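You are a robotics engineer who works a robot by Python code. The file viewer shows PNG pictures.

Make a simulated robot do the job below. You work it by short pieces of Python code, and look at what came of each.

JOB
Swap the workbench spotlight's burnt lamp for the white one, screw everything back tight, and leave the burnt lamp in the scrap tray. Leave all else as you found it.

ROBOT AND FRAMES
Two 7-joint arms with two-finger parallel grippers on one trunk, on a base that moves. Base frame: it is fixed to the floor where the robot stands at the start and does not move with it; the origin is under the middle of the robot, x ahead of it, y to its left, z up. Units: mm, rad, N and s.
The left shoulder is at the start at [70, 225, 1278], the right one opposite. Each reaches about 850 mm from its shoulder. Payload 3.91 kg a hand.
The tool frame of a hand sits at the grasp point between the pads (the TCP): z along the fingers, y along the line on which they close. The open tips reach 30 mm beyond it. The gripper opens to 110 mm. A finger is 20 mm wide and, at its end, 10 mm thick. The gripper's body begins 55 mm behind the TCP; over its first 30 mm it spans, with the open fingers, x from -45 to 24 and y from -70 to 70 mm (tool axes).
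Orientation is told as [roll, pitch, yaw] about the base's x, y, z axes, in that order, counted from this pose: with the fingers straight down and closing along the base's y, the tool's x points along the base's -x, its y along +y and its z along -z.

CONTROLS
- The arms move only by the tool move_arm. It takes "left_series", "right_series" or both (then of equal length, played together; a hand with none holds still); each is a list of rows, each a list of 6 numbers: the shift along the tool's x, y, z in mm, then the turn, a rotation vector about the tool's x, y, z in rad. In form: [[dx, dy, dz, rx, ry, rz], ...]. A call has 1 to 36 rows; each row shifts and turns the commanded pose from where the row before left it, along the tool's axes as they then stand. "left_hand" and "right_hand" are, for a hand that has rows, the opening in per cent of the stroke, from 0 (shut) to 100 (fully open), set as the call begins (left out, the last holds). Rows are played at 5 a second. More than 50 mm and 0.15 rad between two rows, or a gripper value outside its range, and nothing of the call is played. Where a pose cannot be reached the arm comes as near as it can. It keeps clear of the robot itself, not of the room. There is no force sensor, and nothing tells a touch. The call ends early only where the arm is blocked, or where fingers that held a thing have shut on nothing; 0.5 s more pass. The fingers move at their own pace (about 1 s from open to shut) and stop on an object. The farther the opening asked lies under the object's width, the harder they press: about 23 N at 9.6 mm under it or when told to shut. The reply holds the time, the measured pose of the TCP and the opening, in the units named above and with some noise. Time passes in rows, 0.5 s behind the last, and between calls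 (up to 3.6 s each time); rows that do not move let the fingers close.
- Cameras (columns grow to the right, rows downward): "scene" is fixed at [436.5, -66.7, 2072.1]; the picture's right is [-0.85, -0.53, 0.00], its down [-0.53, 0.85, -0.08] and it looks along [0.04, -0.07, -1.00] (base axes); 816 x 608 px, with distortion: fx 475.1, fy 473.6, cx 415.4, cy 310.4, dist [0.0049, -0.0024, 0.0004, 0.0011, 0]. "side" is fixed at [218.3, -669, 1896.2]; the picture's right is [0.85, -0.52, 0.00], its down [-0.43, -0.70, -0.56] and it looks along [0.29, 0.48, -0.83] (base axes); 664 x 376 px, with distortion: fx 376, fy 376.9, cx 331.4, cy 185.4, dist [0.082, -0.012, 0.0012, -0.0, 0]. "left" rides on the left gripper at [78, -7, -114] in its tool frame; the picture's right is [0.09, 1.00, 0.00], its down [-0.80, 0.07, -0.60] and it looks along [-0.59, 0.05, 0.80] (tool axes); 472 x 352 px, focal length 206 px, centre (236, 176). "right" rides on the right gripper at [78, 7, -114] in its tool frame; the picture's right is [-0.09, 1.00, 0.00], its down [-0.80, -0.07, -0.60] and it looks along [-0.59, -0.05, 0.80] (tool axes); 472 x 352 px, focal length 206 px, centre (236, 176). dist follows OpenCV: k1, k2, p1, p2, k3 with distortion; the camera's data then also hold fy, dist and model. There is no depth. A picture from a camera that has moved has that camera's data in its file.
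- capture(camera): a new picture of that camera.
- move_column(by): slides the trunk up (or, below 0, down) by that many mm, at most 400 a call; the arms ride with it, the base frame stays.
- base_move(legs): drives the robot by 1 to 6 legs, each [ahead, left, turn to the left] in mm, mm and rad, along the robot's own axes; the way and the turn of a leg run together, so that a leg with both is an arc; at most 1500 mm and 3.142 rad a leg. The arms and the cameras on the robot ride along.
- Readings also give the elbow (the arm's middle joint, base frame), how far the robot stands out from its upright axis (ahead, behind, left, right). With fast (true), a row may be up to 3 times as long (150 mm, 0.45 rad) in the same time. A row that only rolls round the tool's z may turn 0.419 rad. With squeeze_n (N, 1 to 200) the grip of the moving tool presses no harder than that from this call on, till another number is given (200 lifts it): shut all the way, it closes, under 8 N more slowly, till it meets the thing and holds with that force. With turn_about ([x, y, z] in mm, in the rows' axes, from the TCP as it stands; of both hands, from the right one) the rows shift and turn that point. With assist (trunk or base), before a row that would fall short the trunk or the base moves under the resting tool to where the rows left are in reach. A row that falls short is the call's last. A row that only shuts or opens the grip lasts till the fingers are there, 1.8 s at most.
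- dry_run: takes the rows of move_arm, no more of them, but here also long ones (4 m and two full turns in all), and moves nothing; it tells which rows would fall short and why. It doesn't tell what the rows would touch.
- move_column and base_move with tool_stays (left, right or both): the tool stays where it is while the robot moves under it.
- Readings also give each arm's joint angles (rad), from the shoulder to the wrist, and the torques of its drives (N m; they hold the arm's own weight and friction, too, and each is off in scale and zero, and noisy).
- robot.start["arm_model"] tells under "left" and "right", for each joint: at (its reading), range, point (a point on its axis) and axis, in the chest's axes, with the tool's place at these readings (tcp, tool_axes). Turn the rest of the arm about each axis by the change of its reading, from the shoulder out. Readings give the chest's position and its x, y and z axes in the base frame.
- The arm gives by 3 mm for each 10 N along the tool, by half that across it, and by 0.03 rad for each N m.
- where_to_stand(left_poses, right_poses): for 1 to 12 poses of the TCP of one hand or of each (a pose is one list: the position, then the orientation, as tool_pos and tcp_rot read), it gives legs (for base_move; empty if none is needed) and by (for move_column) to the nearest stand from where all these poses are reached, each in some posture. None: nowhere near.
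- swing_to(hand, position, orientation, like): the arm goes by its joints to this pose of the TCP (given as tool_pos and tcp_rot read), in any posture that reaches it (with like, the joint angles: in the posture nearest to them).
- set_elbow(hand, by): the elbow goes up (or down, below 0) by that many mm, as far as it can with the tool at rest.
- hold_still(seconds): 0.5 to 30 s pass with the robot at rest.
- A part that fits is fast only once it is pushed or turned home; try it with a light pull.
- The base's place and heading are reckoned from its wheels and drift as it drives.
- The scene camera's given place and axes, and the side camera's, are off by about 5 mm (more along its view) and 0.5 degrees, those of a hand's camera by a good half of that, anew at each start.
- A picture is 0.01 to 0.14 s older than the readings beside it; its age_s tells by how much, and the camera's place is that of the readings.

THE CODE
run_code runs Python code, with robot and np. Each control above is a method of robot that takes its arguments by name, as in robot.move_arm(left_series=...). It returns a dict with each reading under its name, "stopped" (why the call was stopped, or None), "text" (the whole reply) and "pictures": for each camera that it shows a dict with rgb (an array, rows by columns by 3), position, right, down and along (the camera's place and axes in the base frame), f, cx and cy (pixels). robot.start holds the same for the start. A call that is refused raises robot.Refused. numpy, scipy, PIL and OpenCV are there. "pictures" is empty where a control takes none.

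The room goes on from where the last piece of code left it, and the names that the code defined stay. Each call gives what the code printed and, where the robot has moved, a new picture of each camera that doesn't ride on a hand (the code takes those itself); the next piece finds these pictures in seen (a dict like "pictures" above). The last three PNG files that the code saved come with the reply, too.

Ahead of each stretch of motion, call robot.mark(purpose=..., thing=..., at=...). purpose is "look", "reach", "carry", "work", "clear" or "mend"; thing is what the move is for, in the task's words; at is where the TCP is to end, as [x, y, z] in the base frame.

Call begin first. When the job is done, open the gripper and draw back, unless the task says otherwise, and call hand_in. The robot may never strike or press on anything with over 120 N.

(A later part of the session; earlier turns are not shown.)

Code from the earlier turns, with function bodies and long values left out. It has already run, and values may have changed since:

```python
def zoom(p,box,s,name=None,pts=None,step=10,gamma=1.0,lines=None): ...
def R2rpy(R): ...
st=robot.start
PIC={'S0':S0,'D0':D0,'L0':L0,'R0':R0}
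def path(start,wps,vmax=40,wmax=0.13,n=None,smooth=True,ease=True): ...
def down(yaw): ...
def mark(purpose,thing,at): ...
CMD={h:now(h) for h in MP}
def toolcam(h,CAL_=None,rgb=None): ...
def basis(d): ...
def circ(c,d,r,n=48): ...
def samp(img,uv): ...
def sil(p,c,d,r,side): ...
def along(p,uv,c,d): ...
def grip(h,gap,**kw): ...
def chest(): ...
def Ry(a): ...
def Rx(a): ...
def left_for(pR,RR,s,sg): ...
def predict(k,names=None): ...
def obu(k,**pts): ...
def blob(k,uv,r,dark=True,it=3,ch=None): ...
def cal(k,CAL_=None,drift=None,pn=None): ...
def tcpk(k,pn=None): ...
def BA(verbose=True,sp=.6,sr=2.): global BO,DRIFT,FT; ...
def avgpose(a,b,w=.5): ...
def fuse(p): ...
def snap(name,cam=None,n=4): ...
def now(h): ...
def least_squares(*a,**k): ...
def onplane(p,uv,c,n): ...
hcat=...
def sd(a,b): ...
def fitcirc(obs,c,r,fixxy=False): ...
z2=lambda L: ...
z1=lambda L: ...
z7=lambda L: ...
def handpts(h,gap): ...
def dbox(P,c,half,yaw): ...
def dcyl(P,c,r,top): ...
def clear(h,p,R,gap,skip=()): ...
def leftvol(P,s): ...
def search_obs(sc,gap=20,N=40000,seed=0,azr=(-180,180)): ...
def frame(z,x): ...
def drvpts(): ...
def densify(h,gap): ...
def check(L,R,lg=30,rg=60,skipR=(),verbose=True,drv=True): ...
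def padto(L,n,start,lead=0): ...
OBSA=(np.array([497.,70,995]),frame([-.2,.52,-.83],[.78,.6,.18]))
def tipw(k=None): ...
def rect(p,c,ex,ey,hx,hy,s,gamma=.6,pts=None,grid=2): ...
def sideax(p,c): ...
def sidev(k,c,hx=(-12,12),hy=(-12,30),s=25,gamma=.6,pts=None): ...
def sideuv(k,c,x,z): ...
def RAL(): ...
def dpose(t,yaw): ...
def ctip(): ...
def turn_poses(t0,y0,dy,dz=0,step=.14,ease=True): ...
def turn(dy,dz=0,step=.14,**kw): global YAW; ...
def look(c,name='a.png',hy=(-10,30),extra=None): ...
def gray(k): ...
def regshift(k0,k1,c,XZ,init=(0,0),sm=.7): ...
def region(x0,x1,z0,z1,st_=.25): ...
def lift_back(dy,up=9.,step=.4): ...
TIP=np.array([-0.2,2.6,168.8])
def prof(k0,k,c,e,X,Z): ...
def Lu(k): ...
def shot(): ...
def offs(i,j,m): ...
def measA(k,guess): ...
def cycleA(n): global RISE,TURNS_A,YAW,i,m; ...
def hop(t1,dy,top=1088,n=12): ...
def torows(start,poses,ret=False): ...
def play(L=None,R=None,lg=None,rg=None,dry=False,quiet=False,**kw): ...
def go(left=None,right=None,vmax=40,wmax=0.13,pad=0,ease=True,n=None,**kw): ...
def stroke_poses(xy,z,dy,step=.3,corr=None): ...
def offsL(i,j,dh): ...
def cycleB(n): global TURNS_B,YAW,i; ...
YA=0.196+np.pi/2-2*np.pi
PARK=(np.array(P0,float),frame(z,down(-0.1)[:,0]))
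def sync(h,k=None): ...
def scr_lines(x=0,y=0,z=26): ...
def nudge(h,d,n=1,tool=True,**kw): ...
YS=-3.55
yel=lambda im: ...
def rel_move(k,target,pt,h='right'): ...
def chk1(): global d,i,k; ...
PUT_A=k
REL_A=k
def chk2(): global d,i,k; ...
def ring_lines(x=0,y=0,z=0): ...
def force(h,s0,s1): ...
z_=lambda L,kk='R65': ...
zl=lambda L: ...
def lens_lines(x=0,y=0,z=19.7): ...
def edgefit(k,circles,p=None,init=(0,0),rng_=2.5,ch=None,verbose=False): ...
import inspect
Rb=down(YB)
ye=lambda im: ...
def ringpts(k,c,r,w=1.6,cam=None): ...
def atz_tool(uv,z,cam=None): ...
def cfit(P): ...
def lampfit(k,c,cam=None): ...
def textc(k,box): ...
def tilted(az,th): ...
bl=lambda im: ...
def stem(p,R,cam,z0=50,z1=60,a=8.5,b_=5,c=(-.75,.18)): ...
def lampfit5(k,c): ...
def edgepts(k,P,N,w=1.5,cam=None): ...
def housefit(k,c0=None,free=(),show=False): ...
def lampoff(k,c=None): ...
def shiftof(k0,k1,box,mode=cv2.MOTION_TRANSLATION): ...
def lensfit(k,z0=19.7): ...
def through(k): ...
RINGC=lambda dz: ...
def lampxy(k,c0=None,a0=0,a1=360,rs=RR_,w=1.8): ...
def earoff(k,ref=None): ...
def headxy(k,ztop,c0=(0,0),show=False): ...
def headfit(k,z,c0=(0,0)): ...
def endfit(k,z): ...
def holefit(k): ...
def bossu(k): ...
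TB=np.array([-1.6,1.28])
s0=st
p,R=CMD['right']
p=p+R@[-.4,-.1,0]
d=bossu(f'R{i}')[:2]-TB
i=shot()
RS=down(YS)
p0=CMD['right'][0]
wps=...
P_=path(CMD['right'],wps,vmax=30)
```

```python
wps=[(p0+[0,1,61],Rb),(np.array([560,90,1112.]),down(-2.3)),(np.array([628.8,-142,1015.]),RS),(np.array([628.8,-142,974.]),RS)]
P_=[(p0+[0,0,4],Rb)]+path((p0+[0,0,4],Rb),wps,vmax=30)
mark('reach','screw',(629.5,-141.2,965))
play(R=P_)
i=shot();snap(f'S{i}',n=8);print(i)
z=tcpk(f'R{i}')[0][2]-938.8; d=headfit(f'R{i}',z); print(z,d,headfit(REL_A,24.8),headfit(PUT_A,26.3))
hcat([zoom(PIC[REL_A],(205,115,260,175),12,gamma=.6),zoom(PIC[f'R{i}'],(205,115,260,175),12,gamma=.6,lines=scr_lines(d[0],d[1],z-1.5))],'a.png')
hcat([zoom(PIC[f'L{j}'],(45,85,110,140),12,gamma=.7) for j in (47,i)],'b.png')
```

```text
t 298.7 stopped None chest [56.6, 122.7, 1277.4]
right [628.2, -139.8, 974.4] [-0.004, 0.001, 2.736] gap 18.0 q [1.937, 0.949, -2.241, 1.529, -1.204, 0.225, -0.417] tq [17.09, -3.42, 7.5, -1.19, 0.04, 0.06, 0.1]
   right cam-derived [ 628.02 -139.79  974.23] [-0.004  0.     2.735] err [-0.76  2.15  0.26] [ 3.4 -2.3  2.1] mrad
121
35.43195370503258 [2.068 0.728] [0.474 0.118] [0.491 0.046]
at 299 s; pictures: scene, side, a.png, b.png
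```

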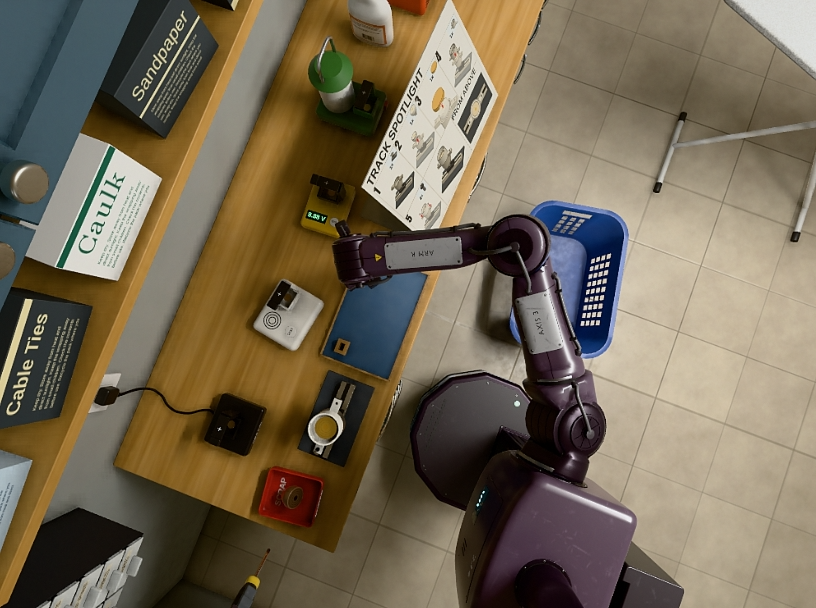

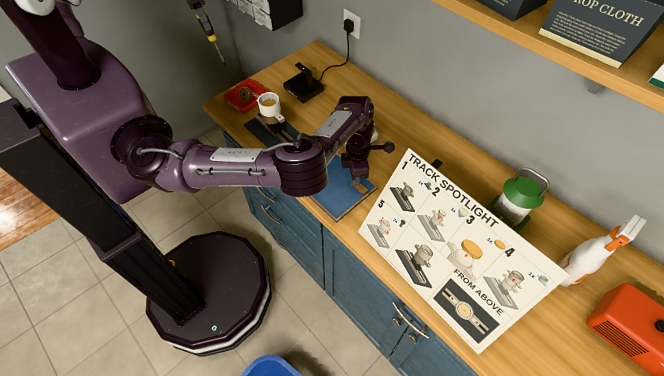

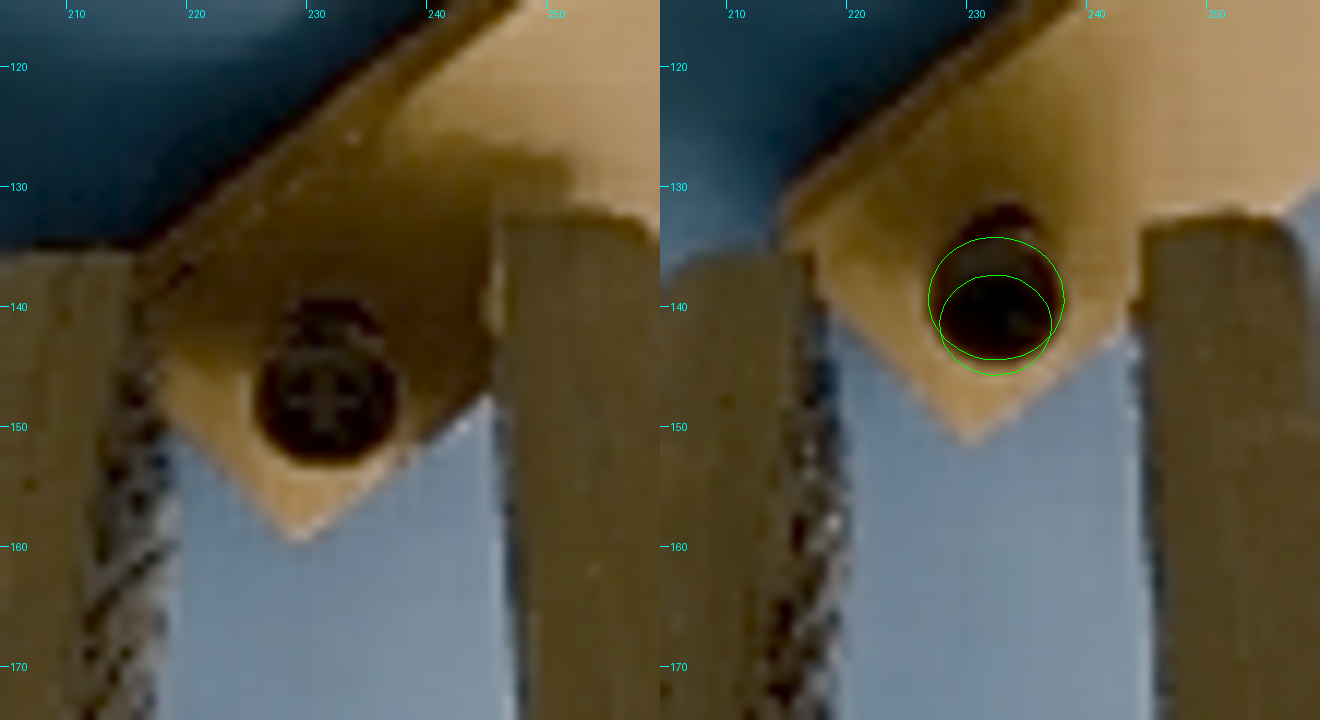

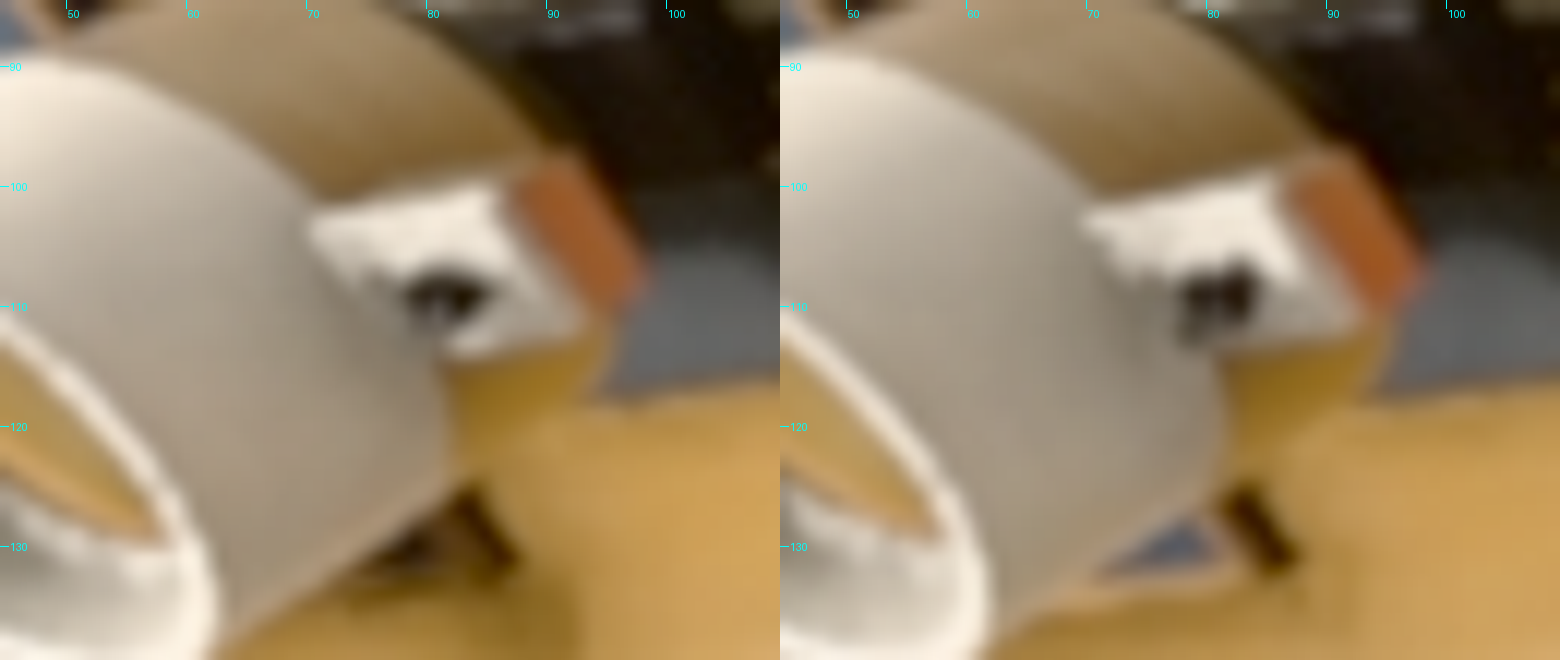

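```python
nudge('right',(1.7,.6,9.3),n=2)
i=shot(); z=tcpk(f'R{i}')[0][2]-938.8; d=headfit(f'R{i}',z); print(i,z,d)
if abs(d[1])<.9 and abs(d[0])<1.8 and abs(z-26)<1.2:
    grip('right',0,squeeze_n=12); i=shot(); zA=tcpk(f'R{i}')[0][2]-938.8; print(i,zA,headfit(f'R{i}',zA))
    if abs(st['right_finger_gap']-8.2)<.6:
        RA=down(YA); p0=CMD['right'][0]
        wps=[(p0+[0,0,42],RS),(np.array([535,100,1104.]),down(-4.44)),(np.array([522.3,140.3,1108.]),RA),(np.array([522.3,140.3,1084.]),RA)]
        P_=[(p0+[0,0,4],RS)]+path((p0+[0,0,4],RS),wps,vmax=26); print([(p.round().tolist(),round(clear('right',p,R,8)[0])) for p,R in P_])
        mark('carry','screw',(522,139.5,1064.4))
        play(R=P_)
        i=shot();k=f'R{i}';z=zA+12.5
        e=endfit(k,z); h=holefit(k); p,R=tcpk(k); d=(R.T@((R@(h-np.r_[e,z]))*[1,1,0])); print(k,'head',headfit(k,z-12.5).round(2),'end',e.round(2),'hole',h.round(2),'shift',d.round(2),bossu(k))
hcat([zoom(PIC[k],(205,105,260,165),11,gamma=.6) for k in ('R42',f'R{i-1}',f'R{i}')],'a.png')
```

```text
t 299.4 stopped None chest [56.9, 122.7, 1277.4]
right [631.1, -141.6, 965.2] [-0.004, -0.001, 2.736] gap 18.0 q [1.913, 0.942, -2.244, 1.508, -1.183, 0.223, -0.426] tq [15.91, -1.85, 7.23, -2.34, 0.05, 0.1, -0.09]
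   right cam-derived [ 631.   -141.38  964.72] [-0.004 -0.001  2.735] err [0.9  1.79 0.05] [ 3.9 -1.   1.5] mrad
122 25.91524447663221 [-0.41   0.325]
t 300.6 stopped None chest [56.6, 122.7, 1277.4]
right [630.8, -141.5, 965.5] [-0.003, -0.004, 2.737] gap 8.3 q [1.913, 0.941, -2.243, 1.504, -1.187, 0.227, -0.426] tq [16.52, -2.82, 7.92, -1.74, -0.03, 0.18, -0.01]
   right cam-derived [ 630.36 -141.04  964.6 ] [-0.003 -0.004  2.735] err [ 0.25  2.13 -0.07] [4.1 1.8 2.2] mrad
123 25.800271687056465 [-1.223 -0.16 ]
[([630.0, -143.0, 969.0], 12), ([630.0, -143.0, 977.0], 20), ([630.0, -142.0, 996.0], 38), ([625.0, -130.0, 1012.0], 46), ([616.0, -108.0, 1021.0], 63), ([608.0, -86.0, 1029.0], 72), ([599.0, -64.0, 1038.0], 68), ([591.0, -42.0, 1047.0], 56), ([582.0, -20.0, 1056.0], 52), ([573.0, 2.0, 1065.0], 58), ([565.0, 24.0, 1074.0], 67), ([556.0, 46.0, 1082.0], 75), ([548.0, 68.0, 1091.0], 59), ([539.0, 90.0, 1100.0], 46), ([531.0, 113.0, 1105.0], 35), ([524.0, 134.0, 1104.0], 14), ([522.0, 140.0, 1093.0], 6), ([522.0, 140.0, 1084.0], 6)]
t 305.2 stopped None chest [57.4, 124.5, 1278.1]
right [520.6, 140.7, 1084.8] [0.0, -0.007, 1.776] gap 8.3 q [2.126, 0.393, -2.023, 1.806, -1.223, 0.44, 1.372] tq [16.66, 1.61, 7.01, -2.98, 0.06, 0.19, -0.09]
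   right cam-derived [ 520.74  141.22 1084.27] [-0.001 -0.007  1.775] err [-1.54  0.93  0.26] [7.1 0.8 8.1] mrad
R124 head [-1.51 -0.02] end [-1.51  0.28] hole [ 2.18  0.94 52.47] shift [ 3.59  0.64 -0.03] [ 2.04  0.   56.25]
at 305 s; pictures: scene, side, a.png
```

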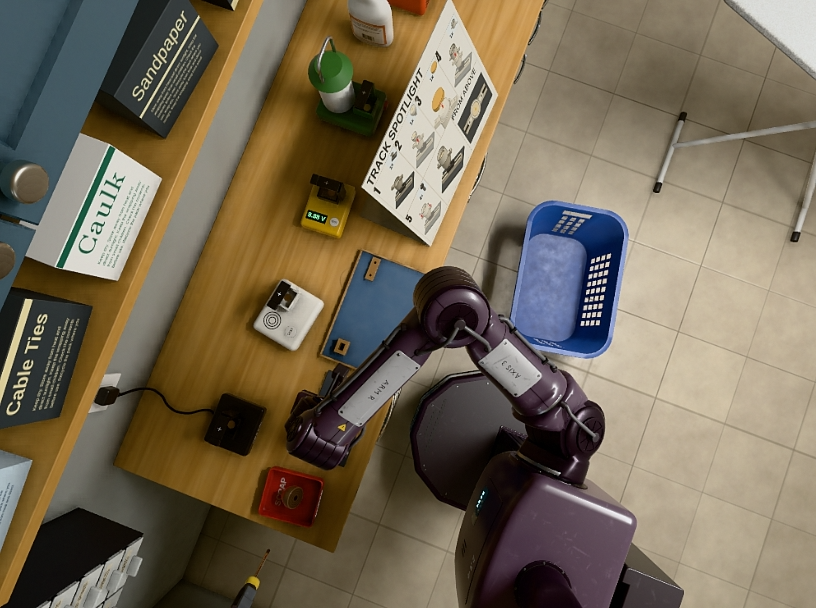

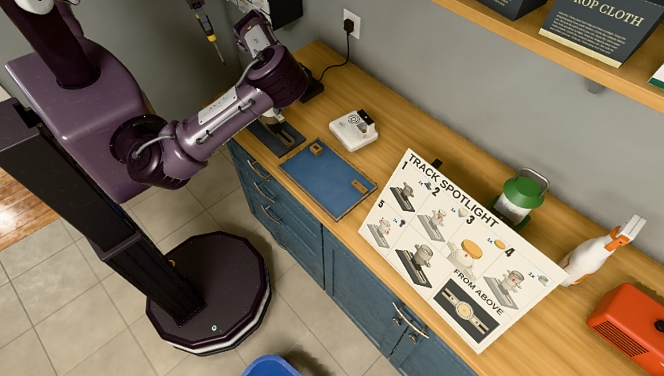

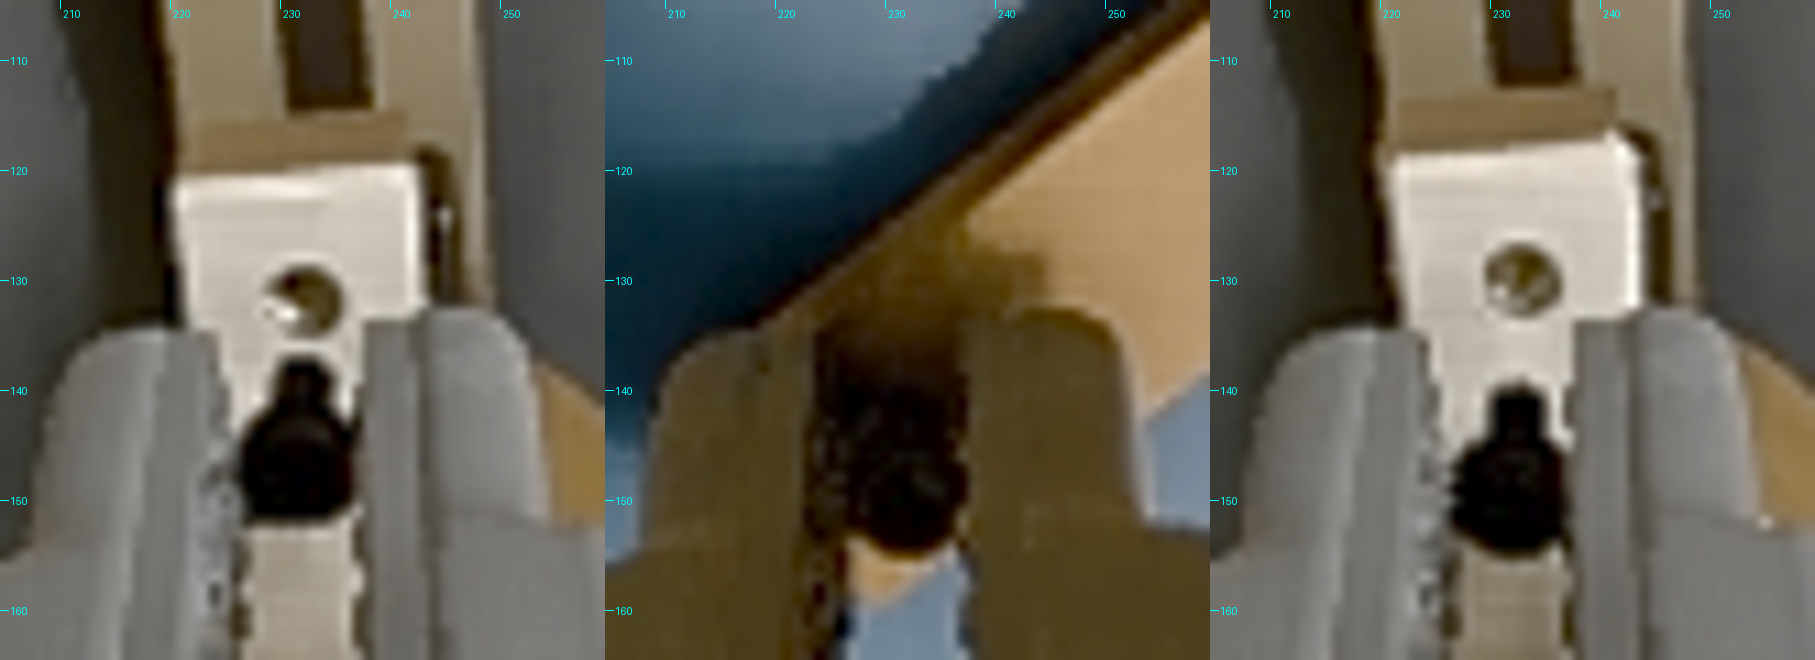

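```python
TA=np.array([-1.85,-.05]); s0=st
nudge('right',(3.6,.2,10.5),n=2)
i=shot(); d=bossu(f'R{i}')[:2]-TA; print(i,d)
if np.linalg.norm(d)<.6:
    p,R=CMD['right']; p=p+R@[d[0]*.5,d[1]*.5,0]; dz=tcpk(f'R{i}')[0][2]-1066.5
    play(R=[(p+[0,0,-dz*f],R) for f in (.3,.65,1)])
    i=shot(); d=bossu(f'R{i}')[:2]-TA; print(i,d,force('right',s0,st).round(1),headfit(f'R{i}',25.8,(-1.5,0)))
hcat([zoom(PIC[k],(205,105,260,165),11,gamma=.6) for k in ('R41',f'R{i-1}',f'R{i}')],'a.png')
```

```text
t 305.9 stopped None chest [57.4, 124.5, 1278.1]
right [522.2, 136.8, 1073.5] [0.0, -0.007, 1.776] gap 8.3 q [2.107, 0.401, -2.035, 1.812, -1.211, 0.417, 1.368] tq [17.2, 1.75, 7.93, -2.78, -0.04, 0.08, -0.02]
   right cam-derived [ 522.39  136.45 1073.87] [-0.    -0.008  1.774] err [-0.4  -0.27  0.37] [7.7 1.9 7.1] mrad
125 [-0.25  0.58]
at 306 s; pictures: scene, side, a.png
```

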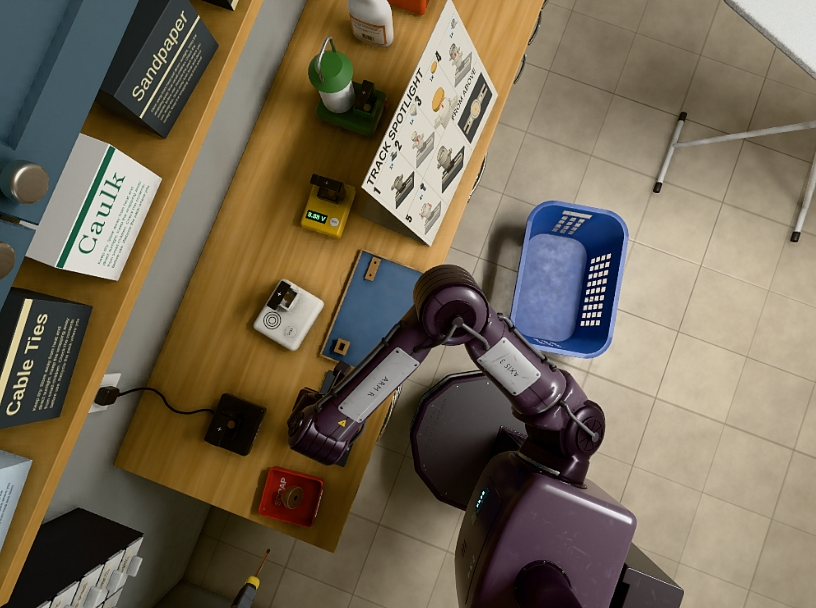

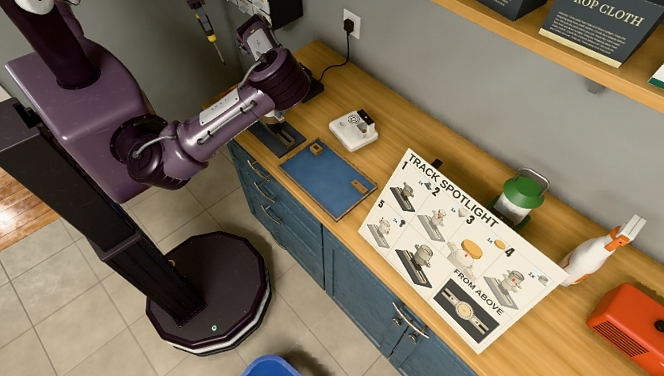

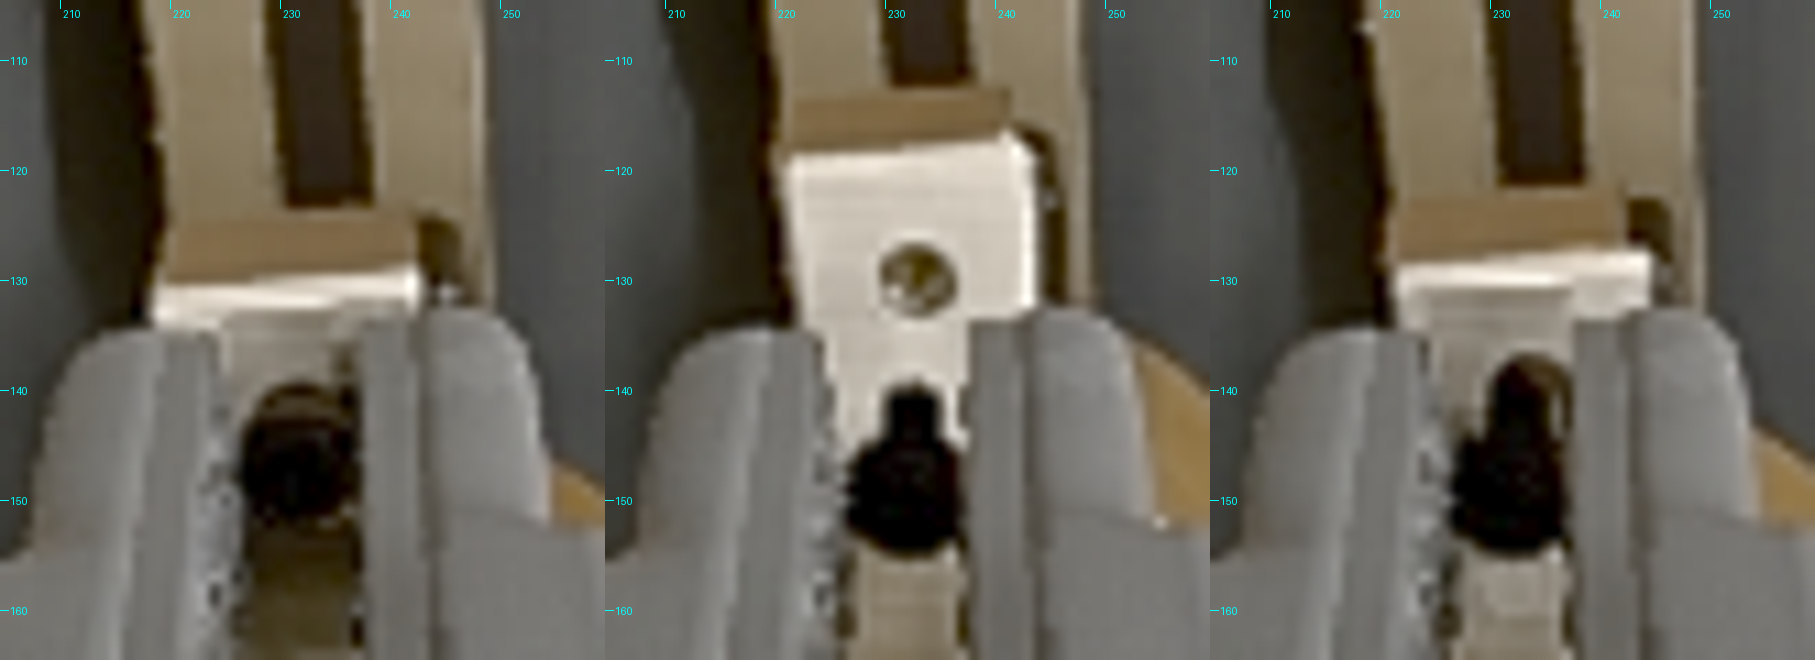

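```python
p,R=CMD['right']; p=p+R@[-.2,.6,0]
play(R=[(p+[0,0,-z],R) for z in (1,3,5.5,7.4)])
i=shot(); d=bossu(f'R{i}')[:2]-TA; print(i,d,force('right',s0,st).round(1),headfit(f'R{i}',25.8,(-1.5,0)))
hcat([zoom(PIC[k],(205,105,260,165),11,gamma=.6) for k in ('R41',f'R{i-1}',f'R{i}')],'a.png')
```

```text
t 307.1 stopped None chest [56.1, 123.6, 1277.7]
right [521.9, 137.6, 1066.9] [-0.003, -0.007, 1.773] gap 8.3 q [2.094, 0.401, -2.039, 1.813, -1.204, 0.401, 1.37] tq [15.15, 0.38, 6.86, -2.66, 0.27, 0.21, -0.05]
   right cam-derived [ 521.73  136.99 1066.6 ] [-0.003 -0.006  1.773] err [-0.44  0.19  0.5 ] [ 6.6 -0.9  5.7] mrad
126 [-0.87 -0.56] [ 0.2 -1.1  3.2] [-1.916 -0.258]
at 307 s; pictures: scene, side, a.png
```

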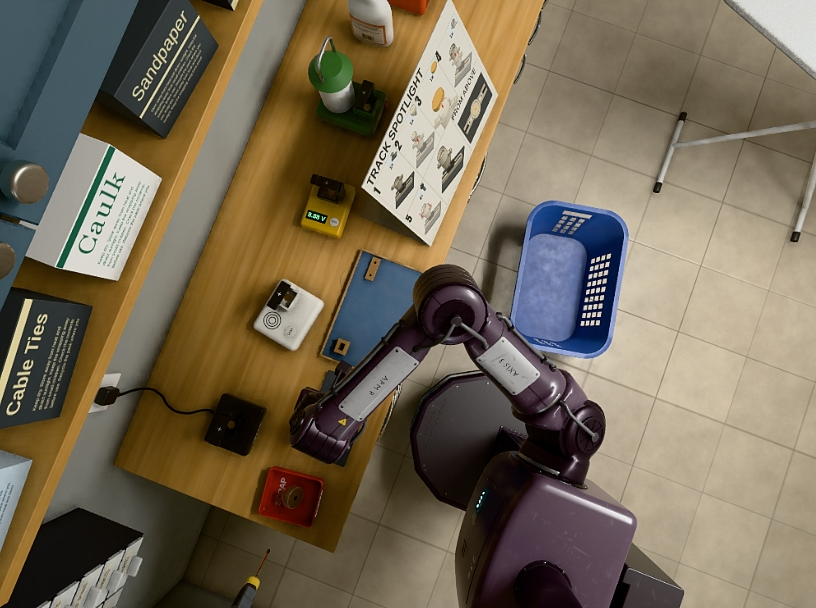

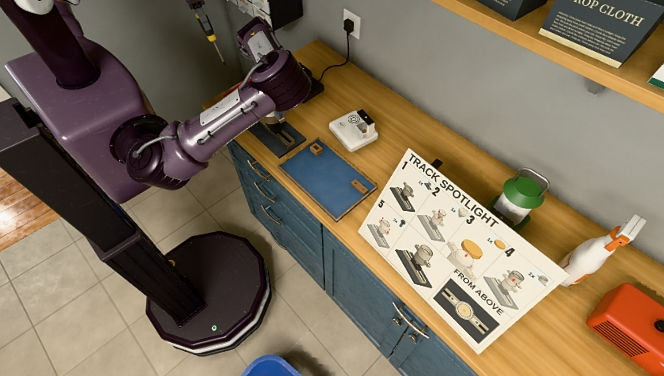

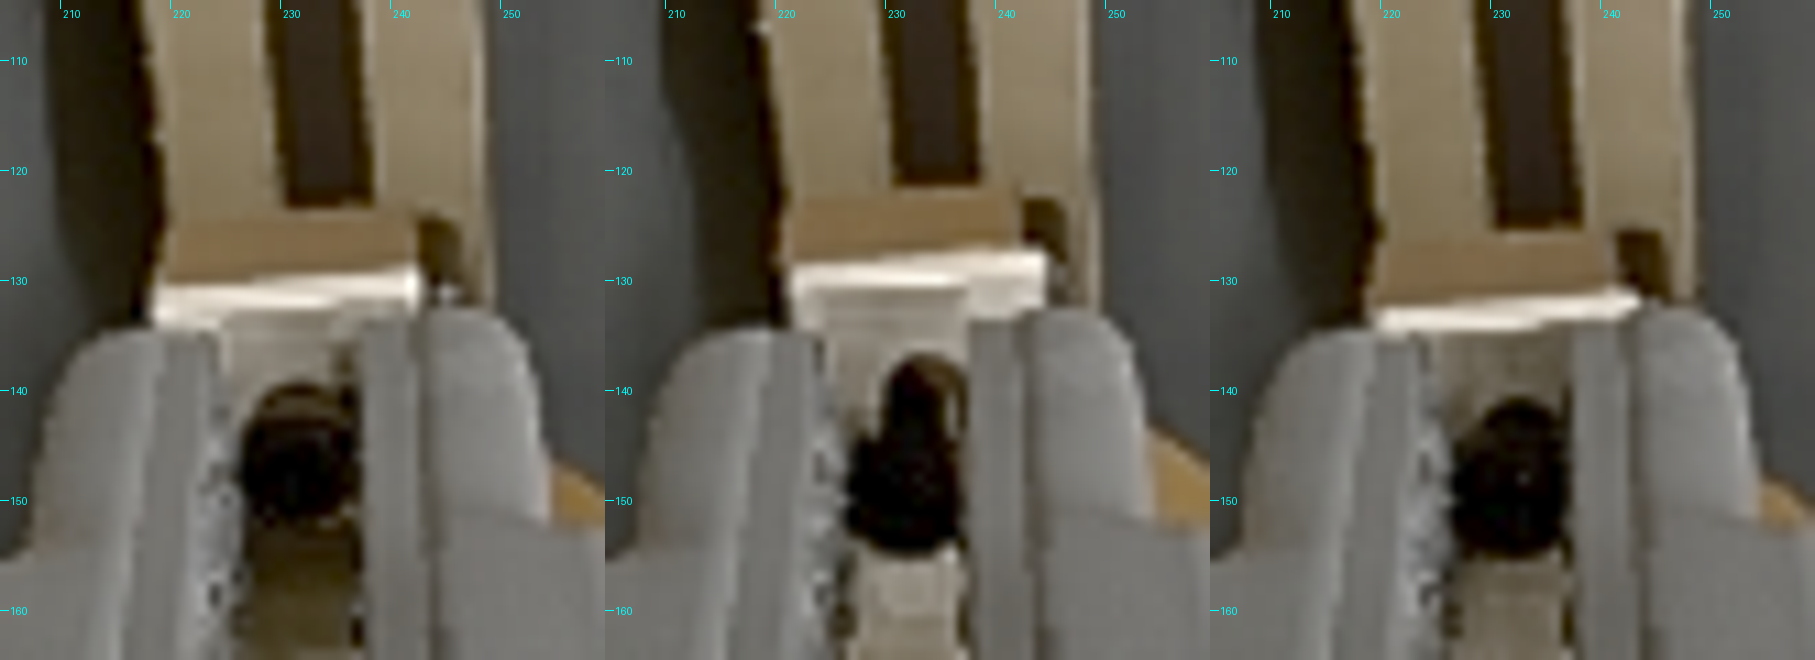

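```python
p,R=CMD['right']; p=p+R@[-.75,-.85,0]
play(R=[(p+[0,0,-z],R) for z in (-.3,0,1.2,2.2)])
i=shot(); d=bossu(f'R{i}')[:2]-[-1.95,.45]; print(i,d,force('right',s0,st).round(1),headfit(f'R{i}',25.8,(-1.5,0)))
hcat([zoom(PIC[k],(205,115,260,180),11,gamma=.6) for k in ('R41',f'R{i-1}',f'R{i}')],'a.png')
```

```text
t 308.2 stopped None chest [56.6, 124.0, 1277.6]
right [522.1, 137.2, 1065.2] [-0.002, -0.008, 1.773] gap 8.3 q [2.086, 0.398, -2.04, 1.81, -1.199, 0.394, 1.37] tq [16.97, 1.66, 6.82, -2.24, -0.33, 0.28, 0.0]
   right cam-derived [ 522.41  137.42 1064.41] [-0.002 -0.007  1.772] err [-0.39 -0.31  0.5 ] [ 7.7 -0.2  5.2] mrad
127 [ 0.36 -0.15] [ 0.8  1.5 -0.8] [-1.28 -0.2 ]
at 308 s; pictures: scene, side, a.png
```

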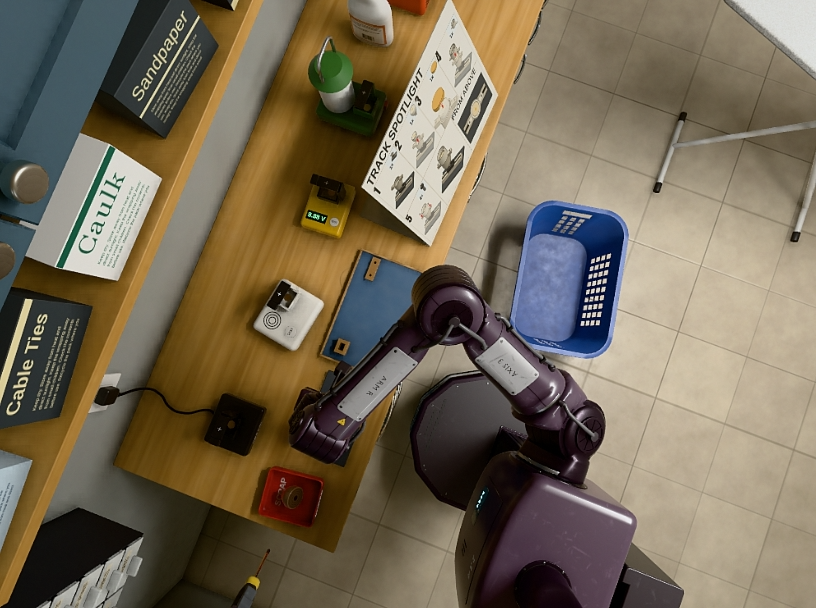

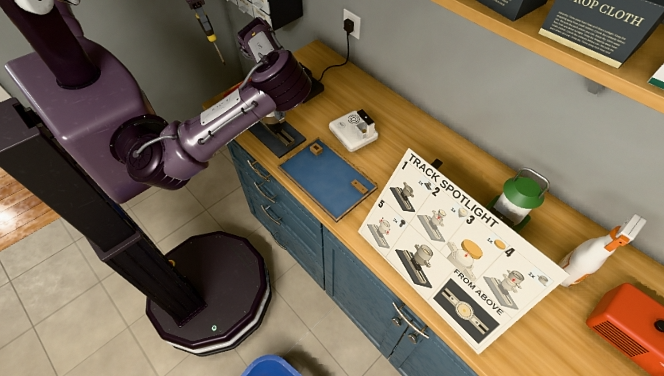

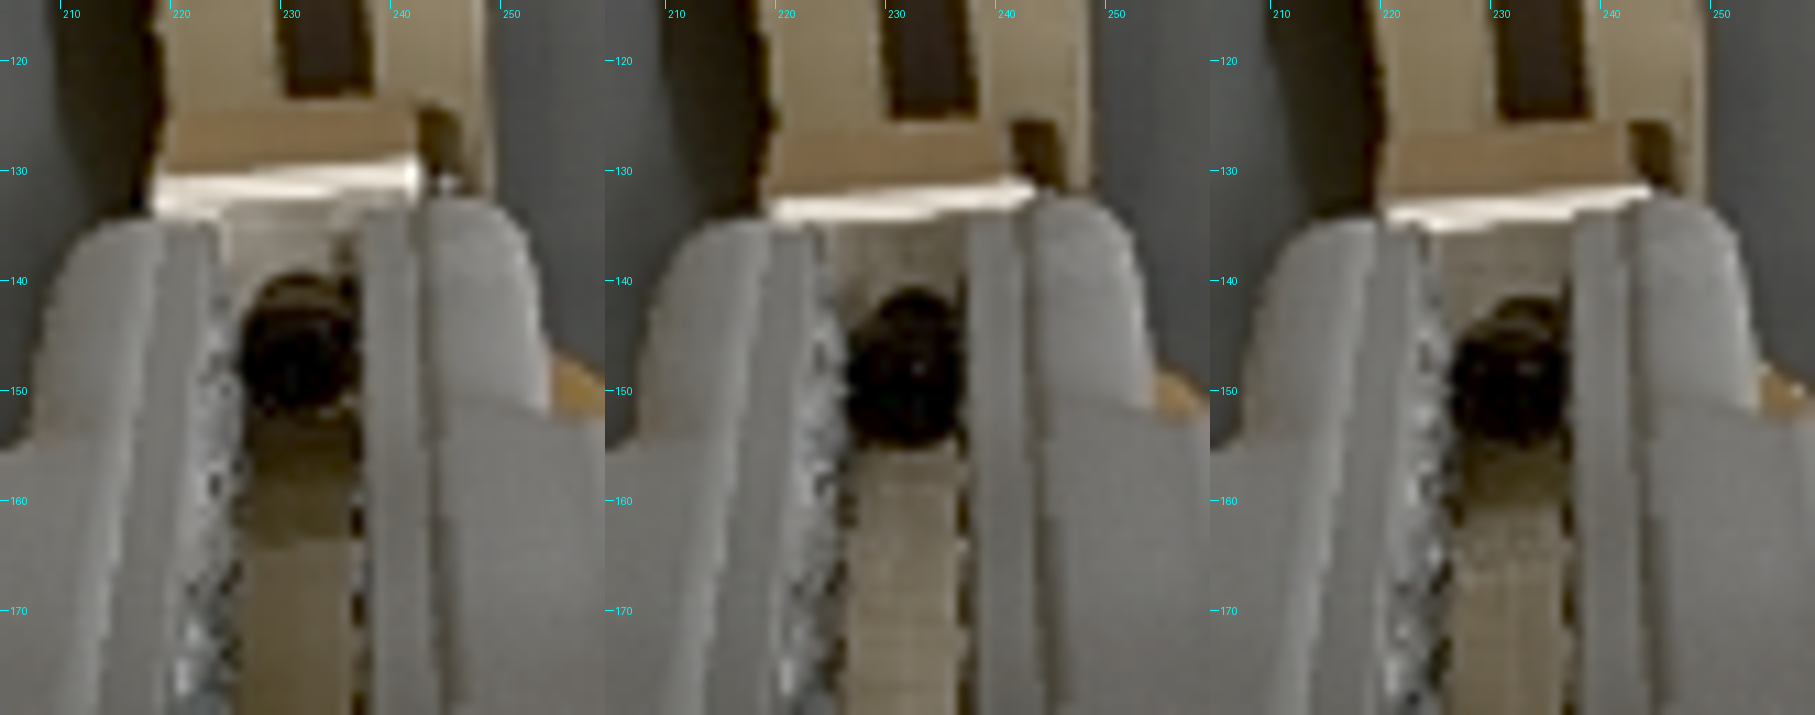

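```python
nudge('right',(0,0,.9))
print(force('right',s0,st).round(1))
mark('clear','screw',(522,137,1095))
grip('right',18)
i=shot(); print(i,bossu(f'R{i}'),headfit(f'R{i}',25.2,(-1,0)),'ref',bossu('R40'),headfit('R40',25.2))
hcat([zoom(PIC[k],(205,115,260,180),11,gamma=.5) for k in ('R40',f'R{i}')],'a.png')
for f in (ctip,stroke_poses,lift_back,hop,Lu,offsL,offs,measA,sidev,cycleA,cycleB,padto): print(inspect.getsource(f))
print(OBSA[0],R2rpy(OBSA[1]),TIP,PARK[0],R2rpy(PARK[1]))
for j in range(9,40):
    k=f'L{j}'
    if k in PIC:
        p,R=tcpk(k); s=PIC[k]['st']; print(k,(p+R@TIP).round(2),R2rpy(R).round(3),s['left_joint angles'],s['left_joint torques'][-1])
```

```text
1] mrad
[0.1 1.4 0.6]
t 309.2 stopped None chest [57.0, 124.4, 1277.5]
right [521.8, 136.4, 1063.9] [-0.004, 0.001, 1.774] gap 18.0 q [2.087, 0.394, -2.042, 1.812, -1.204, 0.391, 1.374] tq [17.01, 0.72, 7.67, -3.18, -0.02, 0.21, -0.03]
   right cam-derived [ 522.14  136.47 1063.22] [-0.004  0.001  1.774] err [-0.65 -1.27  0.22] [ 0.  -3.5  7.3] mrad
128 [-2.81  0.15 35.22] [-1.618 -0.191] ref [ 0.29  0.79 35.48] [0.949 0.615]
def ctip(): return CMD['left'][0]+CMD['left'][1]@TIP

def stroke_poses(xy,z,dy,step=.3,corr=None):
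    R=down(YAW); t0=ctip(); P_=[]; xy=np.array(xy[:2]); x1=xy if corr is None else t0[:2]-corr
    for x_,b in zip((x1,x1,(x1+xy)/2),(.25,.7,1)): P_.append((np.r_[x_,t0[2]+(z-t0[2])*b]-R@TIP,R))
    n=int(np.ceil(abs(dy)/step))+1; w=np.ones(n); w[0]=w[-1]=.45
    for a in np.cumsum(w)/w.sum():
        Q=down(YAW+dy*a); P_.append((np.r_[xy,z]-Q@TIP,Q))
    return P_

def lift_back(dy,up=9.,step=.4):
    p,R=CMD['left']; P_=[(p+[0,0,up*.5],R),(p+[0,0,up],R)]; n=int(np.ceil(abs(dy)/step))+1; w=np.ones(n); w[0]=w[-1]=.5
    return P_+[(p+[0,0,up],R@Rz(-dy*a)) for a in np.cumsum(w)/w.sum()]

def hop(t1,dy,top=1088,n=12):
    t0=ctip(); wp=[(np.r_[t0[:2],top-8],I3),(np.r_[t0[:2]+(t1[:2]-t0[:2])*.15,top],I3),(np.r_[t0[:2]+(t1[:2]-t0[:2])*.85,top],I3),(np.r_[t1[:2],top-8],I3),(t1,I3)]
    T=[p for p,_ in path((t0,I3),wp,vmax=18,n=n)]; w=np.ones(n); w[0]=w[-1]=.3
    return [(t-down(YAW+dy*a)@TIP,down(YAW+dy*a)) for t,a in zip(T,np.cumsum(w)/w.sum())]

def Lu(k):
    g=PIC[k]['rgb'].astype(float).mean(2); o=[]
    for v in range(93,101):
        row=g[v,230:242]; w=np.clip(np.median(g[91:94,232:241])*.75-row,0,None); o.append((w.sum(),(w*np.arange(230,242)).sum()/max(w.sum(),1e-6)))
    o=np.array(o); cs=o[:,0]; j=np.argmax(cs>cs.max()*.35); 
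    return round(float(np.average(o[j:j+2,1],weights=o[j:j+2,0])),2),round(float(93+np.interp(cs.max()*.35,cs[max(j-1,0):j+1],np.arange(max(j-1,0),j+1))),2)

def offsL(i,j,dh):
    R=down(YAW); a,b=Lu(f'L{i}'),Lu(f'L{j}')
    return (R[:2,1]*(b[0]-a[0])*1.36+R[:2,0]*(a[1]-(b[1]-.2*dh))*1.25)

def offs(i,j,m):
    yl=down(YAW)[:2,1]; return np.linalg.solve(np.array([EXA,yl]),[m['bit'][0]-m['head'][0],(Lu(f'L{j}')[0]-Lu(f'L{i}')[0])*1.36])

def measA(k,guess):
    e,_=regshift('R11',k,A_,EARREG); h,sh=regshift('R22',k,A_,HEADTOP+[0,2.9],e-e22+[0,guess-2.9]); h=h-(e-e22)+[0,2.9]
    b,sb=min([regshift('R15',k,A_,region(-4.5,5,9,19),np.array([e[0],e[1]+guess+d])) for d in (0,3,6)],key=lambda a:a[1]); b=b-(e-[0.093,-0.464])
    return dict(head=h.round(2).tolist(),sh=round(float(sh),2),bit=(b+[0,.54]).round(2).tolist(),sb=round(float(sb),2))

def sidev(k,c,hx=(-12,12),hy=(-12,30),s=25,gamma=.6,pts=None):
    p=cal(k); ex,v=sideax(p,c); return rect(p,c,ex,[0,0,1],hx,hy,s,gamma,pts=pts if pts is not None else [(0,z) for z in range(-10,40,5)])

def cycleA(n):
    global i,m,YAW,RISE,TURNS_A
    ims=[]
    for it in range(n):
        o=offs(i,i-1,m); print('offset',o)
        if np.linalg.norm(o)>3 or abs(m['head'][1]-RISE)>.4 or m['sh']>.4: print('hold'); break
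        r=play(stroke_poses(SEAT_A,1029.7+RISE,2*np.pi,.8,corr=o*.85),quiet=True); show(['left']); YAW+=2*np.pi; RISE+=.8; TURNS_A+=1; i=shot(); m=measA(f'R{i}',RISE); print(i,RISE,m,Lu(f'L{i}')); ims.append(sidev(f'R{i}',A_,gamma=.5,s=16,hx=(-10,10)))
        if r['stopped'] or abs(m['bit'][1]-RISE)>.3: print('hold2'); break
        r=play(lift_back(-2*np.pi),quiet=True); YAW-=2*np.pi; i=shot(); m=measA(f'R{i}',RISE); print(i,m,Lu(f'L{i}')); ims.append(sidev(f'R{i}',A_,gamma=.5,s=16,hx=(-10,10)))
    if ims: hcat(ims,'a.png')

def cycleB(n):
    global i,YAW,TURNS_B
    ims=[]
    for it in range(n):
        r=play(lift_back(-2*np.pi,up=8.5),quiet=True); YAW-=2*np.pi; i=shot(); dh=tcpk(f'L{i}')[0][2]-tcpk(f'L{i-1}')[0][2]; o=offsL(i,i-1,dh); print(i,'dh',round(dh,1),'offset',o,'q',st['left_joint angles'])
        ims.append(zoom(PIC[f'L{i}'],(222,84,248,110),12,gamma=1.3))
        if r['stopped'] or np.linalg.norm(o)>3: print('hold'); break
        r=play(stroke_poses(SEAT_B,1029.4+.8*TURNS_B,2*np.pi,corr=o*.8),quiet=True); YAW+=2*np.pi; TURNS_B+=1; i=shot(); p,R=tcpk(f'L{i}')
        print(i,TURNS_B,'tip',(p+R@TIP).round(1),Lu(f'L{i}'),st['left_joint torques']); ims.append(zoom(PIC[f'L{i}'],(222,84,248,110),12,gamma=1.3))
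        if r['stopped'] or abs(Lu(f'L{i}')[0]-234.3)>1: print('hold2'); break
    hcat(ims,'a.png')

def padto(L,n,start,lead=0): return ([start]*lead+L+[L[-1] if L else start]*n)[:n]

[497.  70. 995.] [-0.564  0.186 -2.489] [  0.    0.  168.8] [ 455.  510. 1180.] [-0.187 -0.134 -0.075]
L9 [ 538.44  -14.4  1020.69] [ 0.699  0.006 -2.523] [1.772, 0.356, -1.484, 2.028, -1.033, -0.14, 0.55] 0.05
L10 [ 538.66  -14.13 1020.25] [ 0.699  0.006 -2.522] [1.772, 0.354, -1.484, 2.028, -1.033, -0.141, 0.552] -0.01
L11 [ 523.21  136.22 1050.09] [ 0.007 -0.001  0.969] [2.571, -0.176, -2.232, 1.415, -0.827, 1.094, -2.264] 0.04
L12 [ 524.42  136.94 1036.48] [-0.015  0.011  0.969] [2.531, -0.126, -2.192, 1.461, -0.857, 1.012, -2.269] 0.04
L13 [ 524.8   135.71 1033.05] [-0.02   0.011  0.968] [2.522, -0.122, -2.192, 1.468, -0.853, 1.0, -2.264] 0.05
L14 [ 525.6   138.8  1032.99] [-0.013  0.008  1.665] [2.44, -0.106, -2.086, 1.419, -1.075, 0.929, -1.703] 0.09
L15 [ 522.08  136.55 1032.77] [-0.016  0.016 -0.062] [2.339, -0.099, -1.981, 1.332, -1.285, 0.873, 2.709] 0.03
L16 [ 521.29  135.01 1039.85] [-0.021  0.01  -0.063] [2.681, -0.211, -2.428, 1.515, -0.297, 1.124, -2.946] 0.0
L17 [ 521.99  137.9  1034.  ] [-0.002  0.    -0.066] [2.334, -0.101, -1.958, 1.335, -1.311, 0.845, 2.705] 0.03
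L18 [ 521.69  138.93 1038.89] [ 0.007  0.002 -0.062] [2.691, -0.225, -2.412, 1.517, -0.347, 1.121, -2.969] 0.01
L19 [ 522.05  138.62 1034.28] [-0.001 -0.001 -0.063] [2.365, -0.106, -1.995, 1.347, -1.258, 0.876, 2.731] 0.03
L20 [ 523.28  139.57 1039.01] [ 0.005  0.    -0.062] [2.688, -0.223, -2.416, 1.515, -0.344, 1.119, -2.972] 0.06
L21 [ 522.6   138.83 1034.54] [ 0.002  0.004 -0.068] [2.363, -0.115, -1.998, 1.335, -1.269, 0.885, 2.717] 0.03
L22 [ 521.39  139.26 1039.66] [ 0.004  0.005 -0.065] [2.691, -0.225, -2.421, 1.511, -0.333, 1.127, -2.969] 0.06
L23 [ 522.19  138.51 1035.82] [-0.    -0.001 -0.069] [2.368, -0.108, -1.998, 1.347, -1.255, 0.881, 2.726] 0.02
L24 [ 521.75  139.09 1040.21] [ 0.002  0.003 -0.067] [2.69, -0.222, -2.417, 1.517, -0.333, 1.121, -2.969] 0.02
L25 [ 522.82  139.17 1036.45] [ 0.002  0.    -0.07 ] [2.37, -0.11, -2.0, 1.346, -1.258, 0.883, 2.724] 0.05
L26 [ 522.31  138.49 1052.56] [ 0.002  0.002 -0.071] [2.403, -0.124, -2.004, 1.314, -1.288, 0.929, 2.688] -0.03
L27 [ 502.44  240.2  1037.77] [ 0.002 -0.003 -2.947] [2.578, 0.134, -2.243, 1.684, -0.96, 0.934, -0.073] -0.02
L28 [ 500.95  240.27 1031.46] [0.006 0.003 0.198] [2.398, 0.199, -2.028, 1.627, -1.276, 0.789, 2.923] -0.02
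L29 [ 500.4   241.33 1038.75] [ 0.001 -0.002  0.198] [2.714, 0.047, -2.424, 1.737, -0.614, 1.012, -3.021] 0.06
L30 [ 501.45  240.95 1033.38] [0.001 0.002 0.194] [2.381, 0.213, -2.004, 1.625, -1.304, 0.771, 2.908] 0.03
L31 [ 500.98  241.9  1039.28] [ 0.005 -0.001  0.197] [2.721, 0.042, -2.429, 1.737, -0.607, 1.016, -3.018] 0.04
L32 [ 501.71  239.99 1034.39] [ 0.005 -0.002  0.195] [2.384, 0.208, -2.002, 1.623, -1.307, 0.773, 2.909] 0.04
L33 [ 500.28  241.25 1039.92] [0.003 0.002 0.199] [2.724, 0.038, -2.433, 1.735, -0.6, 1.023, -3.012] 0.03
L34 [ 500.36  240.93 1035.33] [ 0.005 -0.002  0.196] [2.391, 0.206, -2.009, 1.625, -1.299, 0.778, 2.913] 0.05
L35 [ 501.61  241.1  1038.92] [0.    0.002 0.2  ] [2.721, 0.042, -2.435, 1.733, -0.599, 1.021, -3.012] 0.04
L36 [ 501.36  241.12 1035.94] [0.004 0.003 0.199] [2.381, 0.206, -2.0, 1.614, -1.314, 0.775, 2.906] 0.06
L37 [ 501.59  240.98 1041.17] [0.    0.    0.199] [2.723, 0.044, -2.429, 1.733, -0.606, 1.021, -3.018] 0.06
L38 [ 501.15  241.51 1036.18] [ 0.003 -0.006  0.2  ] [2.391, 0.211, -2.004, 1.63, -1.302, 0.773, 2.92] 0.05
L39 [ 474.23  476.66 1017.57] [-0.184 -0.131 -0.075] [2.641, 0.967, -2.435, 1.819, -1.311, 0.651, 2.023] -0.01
at 309 s; pictures: scene, side, a.png
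```

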